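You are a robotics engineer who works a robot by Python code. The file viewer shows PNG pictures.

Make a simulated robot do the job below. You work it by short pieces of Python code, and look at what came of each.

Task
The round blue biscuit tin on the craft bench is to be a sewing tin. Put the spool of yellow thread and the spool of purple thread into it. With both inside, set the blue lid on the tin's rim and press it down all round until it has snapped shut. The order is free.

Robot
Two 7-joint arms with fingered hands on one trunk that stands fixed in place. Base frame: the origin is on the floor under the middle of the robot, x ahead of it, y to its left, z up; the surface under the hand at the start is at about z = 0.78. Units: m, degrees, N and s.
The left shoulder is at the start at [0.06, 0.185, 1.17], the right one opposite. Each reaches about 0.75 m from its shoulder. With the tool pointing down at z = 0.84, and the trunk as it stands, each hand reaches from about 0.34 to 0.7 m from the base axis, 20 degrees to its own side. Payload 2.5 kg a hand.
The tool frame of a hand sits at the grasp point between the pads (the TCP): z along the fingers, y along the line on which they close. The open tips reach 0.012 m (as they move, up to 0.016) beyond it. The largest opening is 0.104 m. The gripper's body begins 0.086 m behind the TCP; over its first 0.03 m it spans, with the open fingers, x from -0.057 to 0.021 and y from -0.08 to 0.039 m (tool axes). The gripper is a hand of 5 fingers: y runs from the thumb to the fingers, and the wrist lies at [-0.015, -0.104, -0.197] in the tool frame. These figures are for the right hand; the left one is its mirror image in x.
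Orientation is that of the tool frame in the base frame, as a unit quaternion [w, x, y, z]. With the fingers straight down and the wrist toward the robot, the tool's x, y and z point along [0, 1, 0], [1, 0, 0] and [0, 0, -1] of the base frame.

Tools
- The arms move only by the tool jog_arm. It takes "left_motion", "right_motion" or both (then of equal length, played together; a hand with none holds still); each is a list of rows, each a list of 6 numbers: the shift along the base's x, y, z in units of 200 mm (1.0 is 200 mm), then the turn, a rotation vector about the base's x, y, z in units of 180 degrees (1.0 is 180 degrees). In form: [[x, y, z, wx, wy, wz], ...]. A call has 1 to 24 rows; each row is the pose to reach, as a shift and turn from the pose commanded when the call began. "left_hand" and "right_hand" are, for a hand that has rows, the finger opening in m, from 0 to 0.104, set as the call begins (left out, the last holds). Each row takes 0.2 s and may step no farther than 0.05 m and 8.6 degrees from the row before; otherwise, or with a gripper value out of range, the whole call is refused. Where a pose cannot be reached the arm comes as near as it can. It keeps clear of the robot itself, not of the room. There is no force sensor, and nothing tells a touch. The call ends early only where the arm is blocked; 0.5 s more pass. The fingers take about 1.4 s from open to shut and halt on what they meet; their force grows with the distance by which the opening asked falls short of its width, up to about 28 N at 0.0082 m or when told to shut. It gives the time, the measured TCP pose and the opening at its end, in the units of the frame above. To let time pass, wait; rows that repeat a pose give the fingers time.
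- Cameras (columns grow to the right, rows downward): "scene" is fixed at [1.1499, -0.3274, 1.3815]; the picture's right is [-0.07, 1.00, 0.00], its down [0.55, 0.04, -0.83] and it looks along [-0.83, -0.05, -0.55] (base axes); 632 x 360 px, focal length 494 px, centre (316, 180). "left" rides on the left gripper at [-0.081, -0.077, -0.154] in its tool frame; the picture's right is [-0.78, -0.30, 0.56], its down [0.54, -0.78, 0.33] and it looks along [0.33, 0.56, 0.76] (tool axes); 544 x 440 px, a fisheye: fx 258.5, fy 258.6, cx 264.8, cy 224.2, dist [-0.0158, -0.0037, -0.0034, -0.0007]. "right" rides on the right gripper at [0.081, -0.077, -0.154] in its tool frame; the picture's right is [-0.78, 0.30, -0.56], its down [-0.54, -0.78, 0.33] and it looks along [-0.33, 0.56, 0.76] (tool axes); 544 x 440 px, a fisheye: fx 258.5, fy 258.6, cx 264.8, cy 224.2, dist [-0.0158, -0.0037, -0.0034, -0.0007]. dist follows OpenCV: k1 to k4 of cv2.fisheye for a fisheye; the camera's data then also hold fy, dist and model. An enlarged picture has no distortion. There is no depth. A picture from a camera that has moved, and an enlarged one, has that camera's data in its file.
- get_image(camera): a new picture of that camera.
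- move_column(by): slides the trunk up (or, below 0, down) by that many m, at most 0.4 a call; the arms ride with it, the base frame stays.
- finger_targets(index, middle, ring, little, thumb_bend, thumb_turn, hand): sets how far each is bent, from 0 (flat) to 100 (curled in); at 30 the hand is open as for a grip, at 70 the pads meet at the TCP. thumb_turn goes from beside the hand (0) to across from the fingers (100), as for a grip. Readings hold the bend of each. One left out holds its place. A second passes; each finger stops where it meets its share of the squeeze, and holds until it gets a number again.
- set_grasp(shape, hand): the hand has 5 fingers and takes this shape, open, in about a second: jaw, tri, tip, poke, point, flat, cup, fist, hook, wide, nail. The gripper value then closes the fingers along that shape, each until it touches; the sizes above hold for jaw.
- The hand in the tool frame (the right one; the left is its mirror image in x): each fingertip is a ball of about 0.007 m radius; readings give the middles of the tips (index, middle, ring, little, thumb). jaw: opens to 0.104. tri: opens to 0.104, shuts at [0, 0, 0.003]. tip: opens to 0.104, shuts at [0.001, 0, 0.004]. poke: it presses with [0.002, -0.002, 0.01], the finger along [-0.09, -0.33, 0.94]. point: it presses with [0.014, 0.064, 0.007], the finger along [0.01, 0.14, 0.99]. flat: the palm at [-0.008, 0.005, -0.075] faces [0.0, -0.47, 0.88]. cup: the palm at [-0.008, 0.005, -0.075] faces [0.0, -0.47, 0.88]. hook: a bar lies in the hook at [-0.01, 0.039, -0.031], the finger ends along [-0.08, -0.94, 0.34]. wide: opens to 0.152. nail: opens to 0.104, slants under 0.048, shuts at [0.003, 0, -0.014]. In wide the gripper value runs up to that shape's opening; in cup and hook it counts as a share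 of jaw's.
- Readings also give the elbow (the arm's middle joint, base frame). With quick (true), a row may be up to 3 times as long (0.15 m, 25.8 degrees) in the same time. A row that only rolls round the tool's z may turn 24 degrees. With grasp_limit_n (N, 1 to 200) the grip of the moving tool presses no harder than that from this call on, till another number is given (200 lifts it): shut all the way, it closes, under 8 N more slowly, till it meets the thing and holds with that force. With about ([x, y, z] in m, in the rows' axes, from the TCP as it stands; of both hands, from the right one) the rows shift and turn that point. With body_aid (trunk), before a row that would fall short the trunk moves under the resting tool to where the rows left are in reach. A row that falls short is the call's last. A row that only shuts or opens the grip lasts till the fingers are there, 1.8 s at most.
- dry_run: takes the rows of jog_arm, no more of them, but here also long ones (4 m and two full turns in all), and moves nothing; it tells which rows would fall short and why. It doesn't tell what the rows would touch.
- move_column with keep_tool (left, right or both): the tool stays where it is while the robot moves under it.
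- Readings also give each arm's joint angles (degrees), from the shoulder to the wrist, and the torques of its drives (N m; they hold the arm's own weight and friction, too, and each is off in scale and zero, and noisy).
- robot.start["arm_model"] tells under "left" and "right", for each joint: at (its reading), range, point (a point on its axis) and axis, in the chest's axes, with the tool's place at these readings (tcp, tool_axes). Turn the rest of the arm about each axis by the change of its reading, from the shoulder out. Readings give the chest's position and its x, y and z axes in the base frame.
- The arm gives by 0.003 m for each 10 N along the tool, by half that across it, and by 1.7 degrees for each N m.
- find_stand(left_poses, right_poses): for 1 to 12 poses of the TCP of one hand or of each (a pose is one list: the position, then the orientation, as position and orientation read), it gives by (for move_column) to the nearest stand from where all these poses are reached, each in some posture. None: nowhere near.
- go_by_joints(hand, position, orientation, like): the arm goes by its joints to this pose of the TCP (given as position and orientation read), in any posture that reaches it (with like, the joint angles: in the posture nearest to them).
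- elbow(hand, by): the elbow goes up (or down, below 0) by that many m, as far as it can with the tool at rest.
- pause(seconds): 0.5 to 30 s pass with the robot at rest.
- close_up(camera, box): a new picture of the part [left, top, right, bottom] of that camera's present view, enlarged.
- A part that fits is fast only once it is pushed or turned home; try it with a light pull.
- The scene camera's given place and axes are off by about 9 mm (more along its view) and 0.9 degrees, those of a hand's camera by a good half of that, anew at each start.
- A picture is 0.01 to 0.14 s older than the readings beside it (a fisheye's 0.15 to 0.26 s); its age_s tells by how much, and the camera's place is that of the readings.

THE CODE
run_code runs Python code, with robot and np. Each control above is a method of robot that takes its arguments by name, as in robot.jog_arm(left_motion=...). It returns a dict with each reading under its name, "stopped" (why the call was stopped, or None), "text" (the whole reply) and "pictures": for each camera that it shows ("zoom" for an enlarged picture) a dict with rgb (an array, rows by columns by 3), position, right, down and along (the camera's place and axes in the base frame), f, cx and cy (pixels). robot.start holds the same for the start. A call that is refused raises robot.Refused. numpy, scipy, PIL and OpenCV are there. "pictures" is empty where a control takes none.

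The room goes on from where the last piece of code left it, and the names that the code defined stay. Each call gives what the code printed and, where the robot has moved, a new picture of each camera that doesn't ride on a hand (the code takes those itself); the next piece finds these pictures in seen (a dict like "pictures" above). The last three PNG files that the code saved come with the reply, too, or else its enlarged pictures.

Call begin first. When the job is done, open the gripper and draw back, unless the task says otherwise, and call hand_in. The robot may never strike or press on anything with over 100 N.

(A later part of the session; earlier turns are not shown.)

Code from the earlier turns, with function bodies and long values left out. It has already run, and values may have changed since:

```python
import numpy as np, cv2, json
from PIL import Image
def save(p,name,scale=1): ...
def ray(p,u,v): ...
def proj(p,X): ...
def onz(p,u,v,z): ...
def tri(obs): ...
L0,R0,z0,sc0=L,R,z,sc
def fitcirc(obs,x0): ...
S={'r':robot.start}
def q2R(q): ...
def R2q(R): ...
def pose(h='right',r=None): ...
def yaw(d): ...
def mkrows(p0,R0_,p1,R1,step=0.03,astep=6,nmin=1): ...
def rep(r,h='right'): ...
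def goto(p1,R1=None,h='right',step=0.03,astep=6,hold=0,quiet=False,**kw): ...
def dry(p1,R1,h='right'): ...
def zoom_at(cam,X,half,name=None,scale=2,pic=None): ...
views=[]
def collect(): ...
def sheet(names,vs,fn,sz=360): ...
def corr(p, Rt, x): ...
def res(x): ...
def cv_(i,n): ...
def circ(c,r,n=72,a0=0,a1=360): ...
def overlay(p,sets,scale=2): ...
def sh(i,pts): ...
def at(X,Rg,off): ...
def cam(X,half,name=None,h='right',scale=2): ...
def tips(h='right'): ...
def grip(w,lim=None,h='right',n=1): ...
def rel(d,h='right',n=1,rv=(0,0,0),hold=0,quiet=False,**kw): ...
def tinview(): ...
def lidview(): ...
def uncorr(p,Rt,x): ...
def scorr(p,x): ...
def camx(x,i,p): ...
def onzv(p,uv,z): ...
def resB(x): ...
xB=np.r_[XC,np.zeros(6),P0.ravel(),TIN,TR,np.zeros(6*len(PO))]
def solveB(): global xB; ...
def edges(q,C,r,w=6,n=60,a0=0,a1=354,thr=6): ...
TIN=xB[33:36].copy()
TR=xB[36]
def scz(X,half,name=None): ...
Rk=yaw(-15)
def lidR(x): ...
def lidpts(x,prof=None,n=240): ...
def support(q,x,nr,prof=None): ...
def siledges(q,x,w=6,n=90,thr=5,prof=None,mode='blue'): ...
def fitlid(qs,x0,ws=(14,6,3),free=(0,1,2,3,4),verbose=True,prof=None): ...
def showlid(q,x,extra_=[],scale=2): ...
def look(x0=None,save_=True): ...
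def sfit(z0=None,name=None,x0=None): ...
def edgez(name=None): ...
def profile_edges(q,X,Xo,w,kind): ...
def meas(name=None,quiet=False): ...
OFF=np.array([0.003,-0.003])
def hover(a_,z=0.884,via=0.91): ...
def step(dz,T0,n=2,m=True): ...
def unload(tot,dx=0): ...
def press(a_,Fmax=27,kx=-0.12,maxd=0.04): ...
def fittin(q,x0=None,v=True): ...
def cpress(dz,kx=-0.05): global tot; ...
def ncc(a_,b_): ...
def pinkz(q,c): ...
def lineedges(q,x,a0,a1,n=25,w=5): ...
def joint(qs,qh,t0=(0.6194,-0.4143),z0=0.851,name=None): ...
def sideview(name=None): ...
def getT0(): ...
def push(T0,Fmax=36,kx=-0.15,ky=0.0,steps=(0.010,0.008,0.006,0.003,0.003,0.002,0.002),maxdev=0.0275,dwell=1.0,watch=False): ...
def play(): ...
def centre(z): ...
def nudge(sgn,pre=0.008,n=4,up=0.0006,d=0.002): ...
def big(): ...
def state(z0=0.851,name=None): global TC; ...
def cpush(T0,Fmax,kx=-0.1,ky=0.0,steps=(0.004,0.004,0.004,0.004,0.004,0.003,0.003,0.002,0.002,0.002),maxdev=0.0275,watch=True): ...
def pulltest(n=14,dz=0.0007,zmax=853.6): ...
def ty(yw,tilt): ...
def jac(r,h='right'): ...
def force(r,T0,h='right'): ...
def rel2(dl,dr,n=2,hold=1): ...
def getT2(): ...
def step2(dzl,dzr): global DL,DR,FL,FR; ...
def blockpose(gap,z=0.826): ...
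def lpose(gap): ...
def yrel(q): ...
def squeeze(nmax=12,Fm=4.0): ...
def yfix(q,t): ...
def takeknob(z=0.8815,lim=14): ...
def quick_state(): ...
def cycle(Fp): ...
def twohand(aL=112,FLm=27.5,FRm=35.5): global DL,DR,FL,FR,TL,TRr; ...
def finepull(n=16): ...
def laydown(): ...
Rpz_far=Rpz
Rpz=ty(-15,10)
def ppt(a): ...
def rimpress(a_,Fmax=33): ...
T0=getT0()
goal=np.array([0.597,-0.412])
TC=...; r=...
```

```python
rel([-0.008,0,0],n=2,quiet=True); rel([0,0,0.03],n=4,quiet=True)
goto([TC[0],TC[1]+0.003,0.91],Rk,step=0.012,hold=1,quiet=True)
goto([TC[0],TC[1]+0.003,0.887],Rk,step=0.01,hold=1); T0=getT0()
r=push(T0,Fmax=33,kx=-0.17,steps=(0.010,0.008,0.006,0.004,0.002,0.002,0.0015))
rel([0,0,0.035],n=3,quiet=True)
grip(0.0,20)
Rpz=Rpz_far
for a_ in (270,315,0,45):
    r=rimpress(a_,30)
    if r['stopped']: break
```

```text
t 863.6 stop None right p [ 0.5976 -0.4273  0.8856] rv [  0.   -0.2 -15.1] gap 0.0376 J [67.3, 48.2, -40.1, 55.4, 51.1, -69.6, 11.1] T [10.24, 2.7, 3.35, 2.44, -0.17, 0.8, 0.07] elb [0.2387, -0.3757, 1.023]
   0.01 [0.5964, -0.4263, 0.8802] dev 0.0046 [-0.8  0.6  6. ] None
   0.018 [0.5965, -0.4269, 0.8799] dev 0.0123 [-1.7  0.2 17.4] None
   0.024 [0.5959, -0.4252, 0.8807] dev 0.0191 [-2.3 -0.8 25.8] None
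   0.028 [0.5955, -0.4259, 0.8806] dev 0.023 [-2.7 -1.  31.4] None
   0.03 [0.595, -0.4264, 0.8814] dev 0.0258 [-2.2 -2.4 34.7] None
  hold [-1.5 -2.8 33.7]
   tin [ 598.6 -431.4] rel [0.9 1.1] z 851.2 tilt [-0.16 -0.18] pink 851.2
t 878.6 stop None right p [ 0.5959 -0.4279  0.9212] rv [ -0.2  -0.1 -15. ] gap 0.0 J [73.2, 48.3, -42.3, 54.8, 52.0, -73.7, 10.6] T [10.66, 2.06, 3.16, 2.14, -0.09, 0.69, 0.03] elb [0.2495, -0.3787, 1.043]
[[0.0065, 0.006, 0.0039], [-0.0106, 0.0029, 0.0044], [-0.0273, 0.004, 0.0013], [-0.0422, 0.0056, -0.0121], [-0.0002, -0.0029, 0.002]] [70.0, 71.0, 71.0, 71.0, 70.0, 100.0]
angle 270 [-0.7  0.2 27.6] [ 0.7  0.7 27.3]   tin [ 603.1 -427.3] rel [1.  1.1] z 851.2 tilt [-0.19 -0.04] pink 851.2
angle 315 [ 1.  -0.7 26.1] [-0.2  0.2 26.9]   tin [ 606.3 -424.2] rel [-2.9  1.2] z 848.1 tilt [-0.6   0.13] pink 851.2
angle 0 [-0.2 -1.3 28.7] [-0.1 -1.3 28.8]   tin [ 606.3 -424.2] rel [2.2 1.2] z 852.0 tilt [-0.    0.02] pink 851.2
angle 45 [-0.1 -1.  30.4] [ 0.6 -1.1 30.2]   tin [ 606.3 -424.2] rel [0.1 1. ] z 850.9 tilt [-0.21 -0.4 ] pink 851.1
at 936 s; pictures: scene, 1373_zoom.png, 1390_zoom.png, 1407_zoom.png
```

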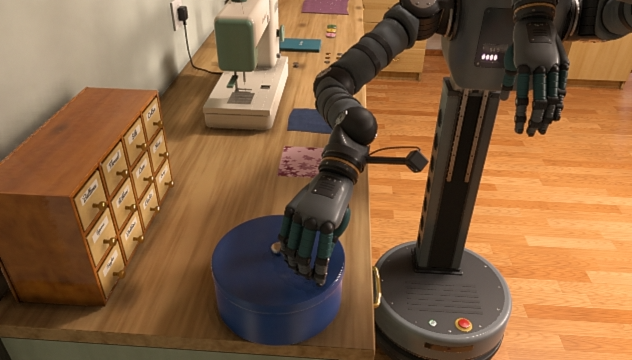

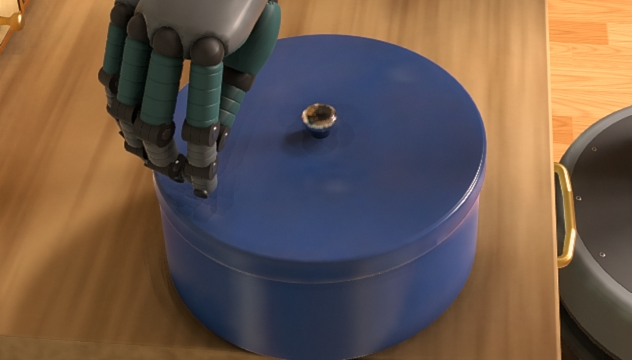

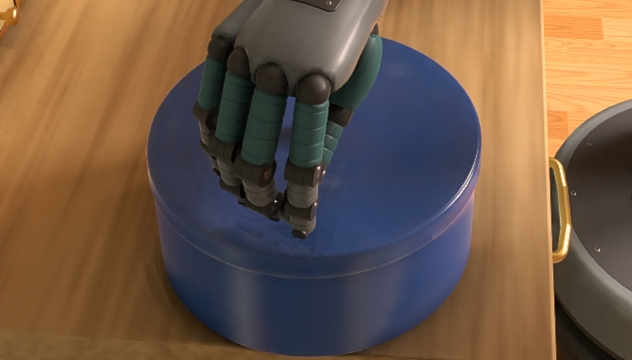

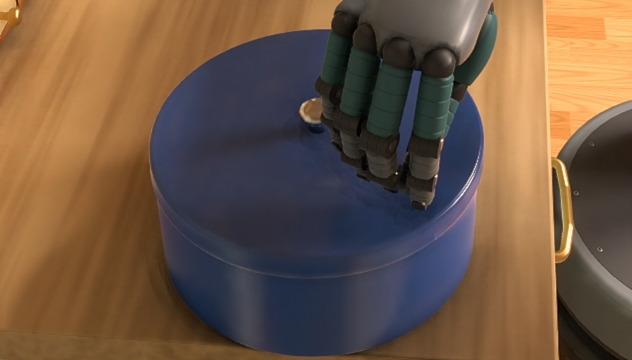

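```python
for a_ in (90,135,180,225):
    r=rimpress(a_,30)
    if r['stopped']: break
rel([0,0,0.045],n=3,quiet=True)
v2,y2=sideview('h.png')
# tin's turn, from the first letter of its label
def wall_angle(q,u_,v_,c):
    o,d=ray(q,u_,v_); a_=d[:2]@d[:2]; b_=2*d[:2]@(o[:2]-c); c_=(o[:2]-c)@(o[:2]-c)-TR**2
    s_=(-b_-np.sqrt(b_*b_-4*a_*c_))/(2*a_); X=o+s_*d; return np.degrees(np.arctan2(*(X[:2]-c)[::-1]))%360
def label(q,c):
    im=q['rgb'].astype(int); m=(im[...,0]>150)&(im[...,1]>140)&(im[...,2]>120)
    out=[]
    for a_ in np.arange(100,250,0.5):
        X=np.array([[c[0]+TR*np.cos(np.radians(a_)),c[1]+TR*np.sin(np.radians(a_)),z_] for z_ in np.arange(0.808,0.836,0.001)])
        if (q['position'][:2]-X[0,:2])@(X[0,:2]-c)<0.004: continue
        uv=np.round(proj(q,X)).astype(int)
        if m[uv[:,1].clip(0,543),uv[:,0].clip(0,543)].any(): out.append(a_)
    return min(out),max(out)
print('label start',label(camx(xB,1,views[1]['tin']),TIN[:2]),'now',label(v2,TC))
```

```text
angle 90 [ 0.5 -0.9 30. ] [ 0.5 -0.7 30. ]   tin [ 606.1 -424.3] rel [0.2 0.8] z 850.2 tilt [-0.41  0.1 ] pink 851.0
angle 135 [-1.5 -0.1 30.9] [ 0.3 -0.4 30.2]   tin [ 606.2 -424.4] rel [0.3 1.1] z 850.9 tilt [-0.26 -0.19] pink 851.1
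angle 180 [-1.   0.3 32.4] [ 0.8  0.1 31.7]   tin [ 606.  -424.3] rel [0.4 1.1] z 851.1 tilt [-0.24 -0.42] pink 851.1
angle 225 [ 0.6 -0.2 27.2] [ 1.1 -0.2 27.1]   tin [ 606.1 -424.3] rel [0.1 1. ] z 850.9 tilt [-0.23 -0.33] pink 851.1
   tin [ 606.1 -424.3] rel [0.5 1.1] z 851.0 tilt [-0.2  -0.16] pink 851.2
tin [ 606.  -424.2] lid rel [-0.24  0.69] z 850.49 tilt [-0.21  0.15] cam [-1.9 -0.8  0.2] n [34, 31, 53, 62, 25, 25] rms 0.44
label start (np.float64(151.5), np.float64(204.5)) now (np.float64(148.0), np.float64(200.0))
at 999 s; pictures: scene, h.png
```

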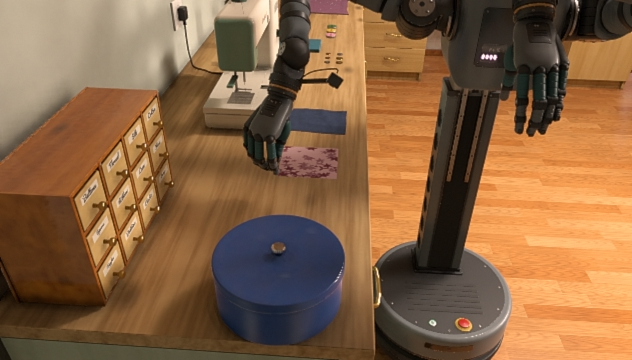

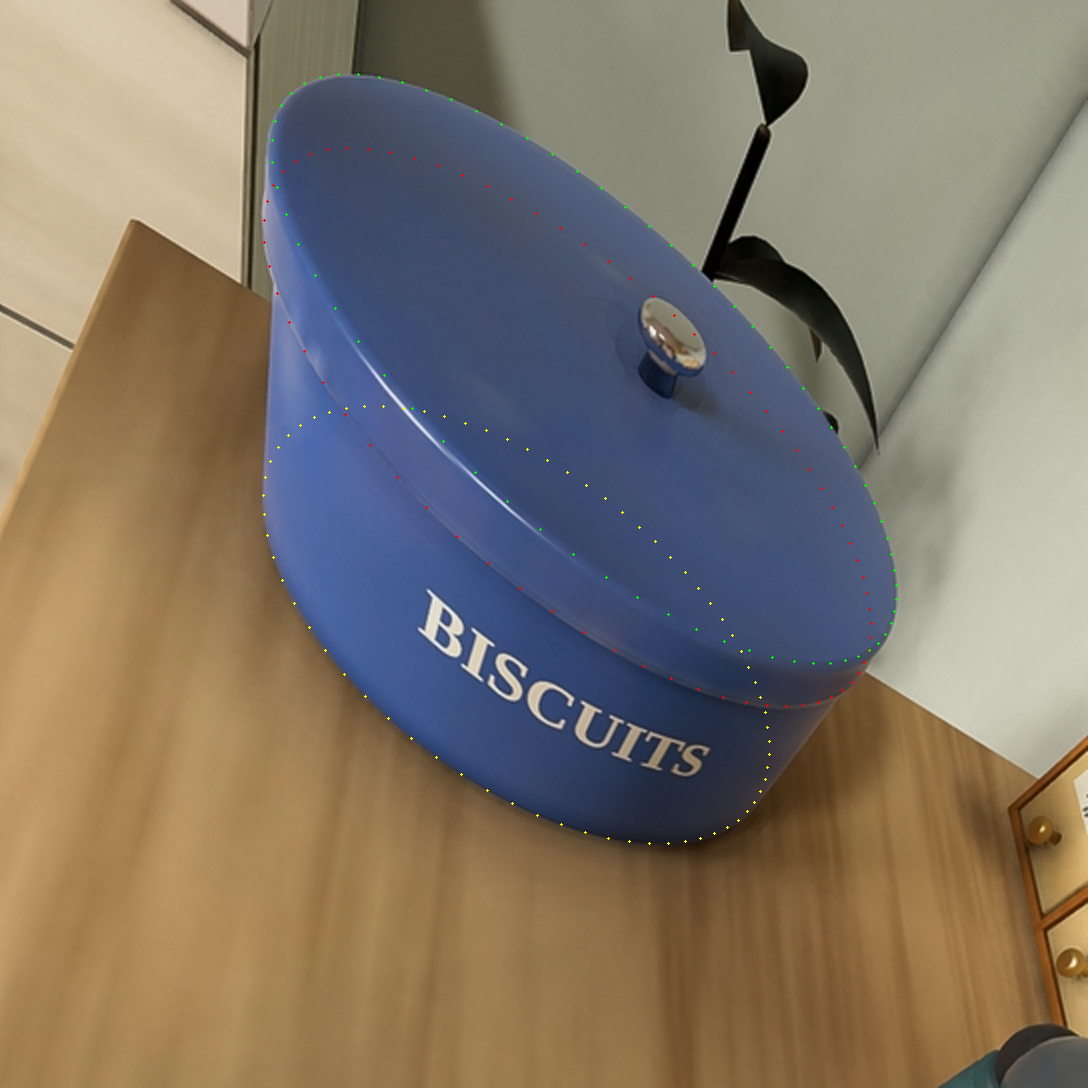

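```python
goto([0.34,-0.45,0.95],yaw(-15),right_hand=0.104,step=0.02)
r=robot.move_column(by=0.07); S['r']=r
goto([0.31,-0.435,1.08],yaw(0),step=0.02,hold=1)
S['r']=robot.pause(seconds=2.0); state(name='m.png')
now=robot.get_image(camera='scene')['pictures']['scene']
Image.fromarray(np.vstack([sc0['rgb'],now['rgb']])).resize((1264,1440),Image.LANCZOS).save('cmp.png')
print(S['r']['left_finger_gap'],S['r']['right_finger_gap'])
```

```text
t 1002.7 stop None right p [ 0.341  -0.4496  0.9492] rv [ -0.4   0.4 -14.7] gap 0.0974 J [40.3, 122.9, -46.8, 116.3, 97.3, -43.5, 22.9] T [2.69, 6.63, 4.42, -2.41, -0.08, 0.59, -0.04] elb [-0.0169, -0.4191, 1.1941]
t 1005.6 stop None right p [ 0.31   -0.4337  1.0808] rv [ 0.   0.  -0.2] gap 0.0974 J [53.5, 125.7, -44.4, 112.9, 116.7, -57.7, -4.0] T [0.88, 4.47, 4.59, -2.53, 0.05, 0.71, 0.05] elb [-0.0504, -0.4122, 1.2523]
   tin [ 606.1 -424.3] rel [0.7 1.1] z 851.2 tilt [-0.14 -0.14] pink 851.2
0.0961 0.0974
at 1010 s; pictures: scene, m.png, cmp.png
```

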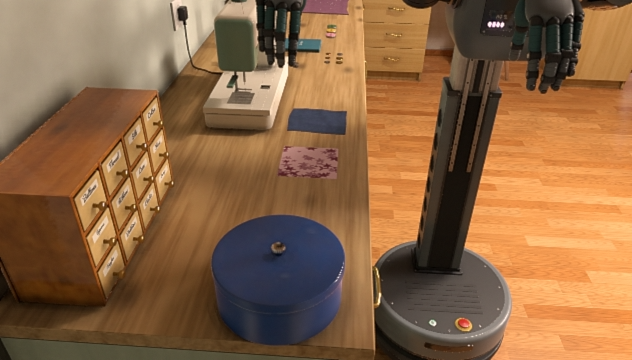

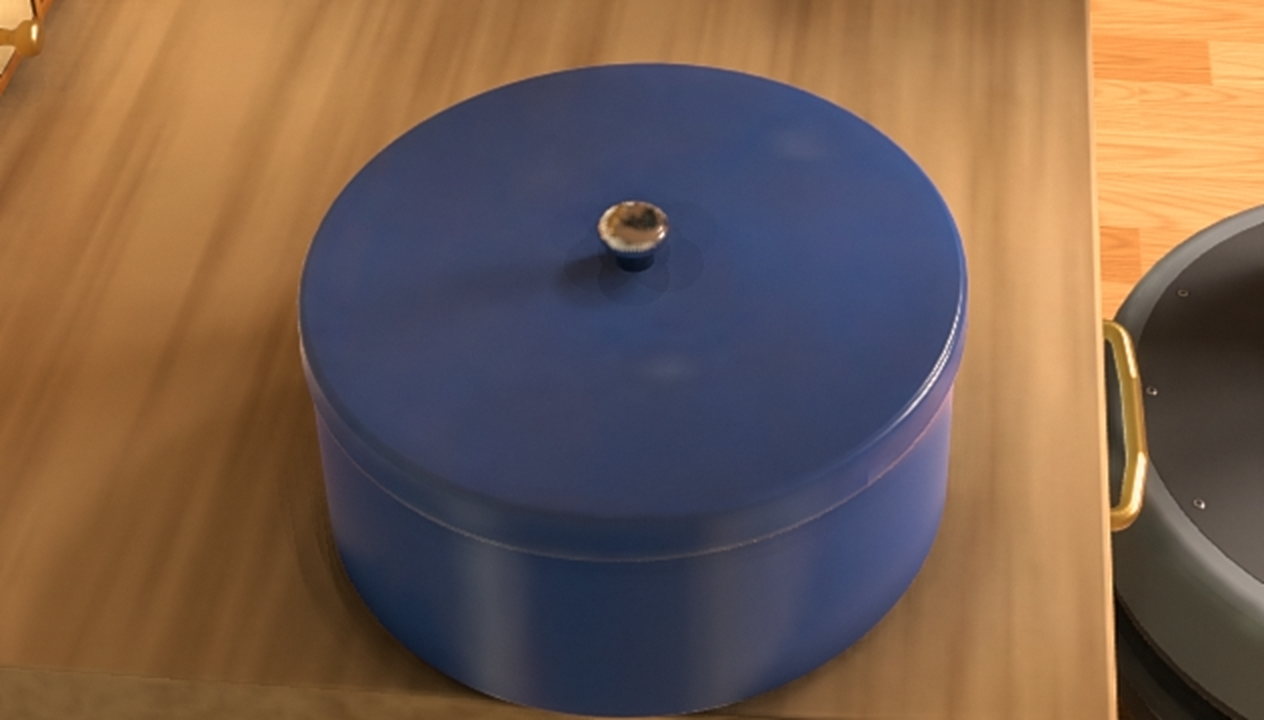

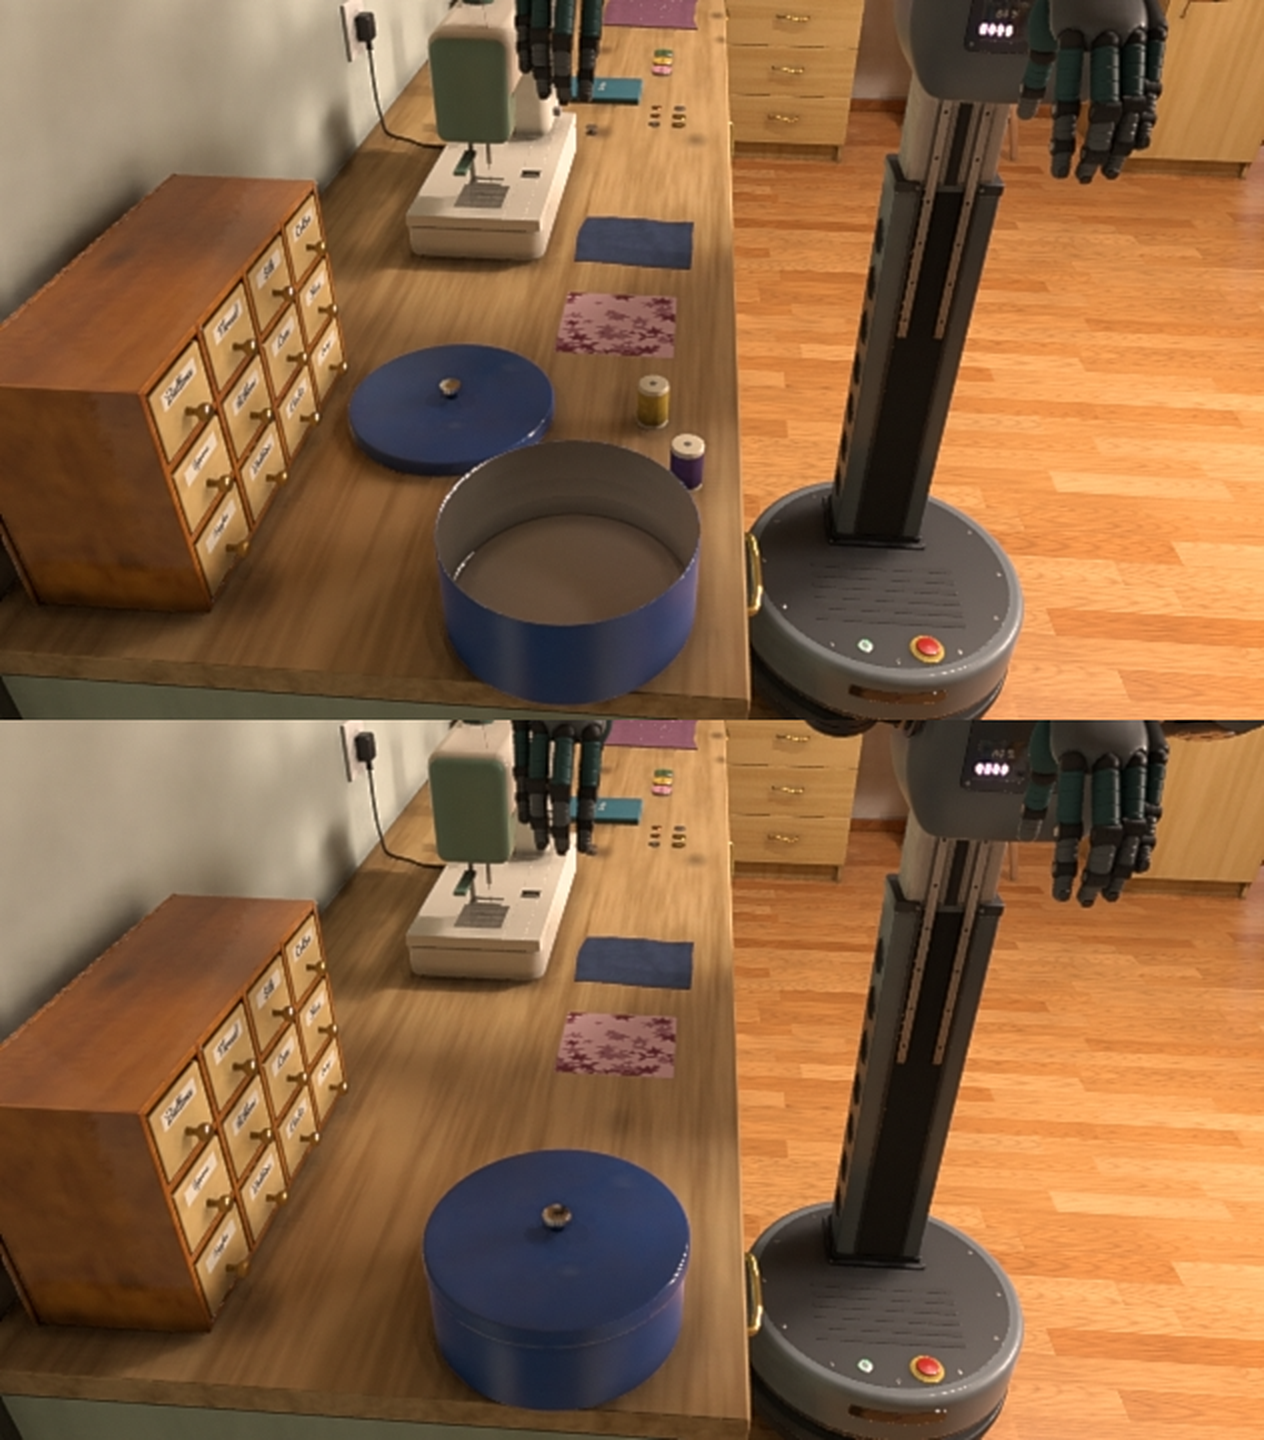

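Request:
hand_in()

```text
Handed in.
```

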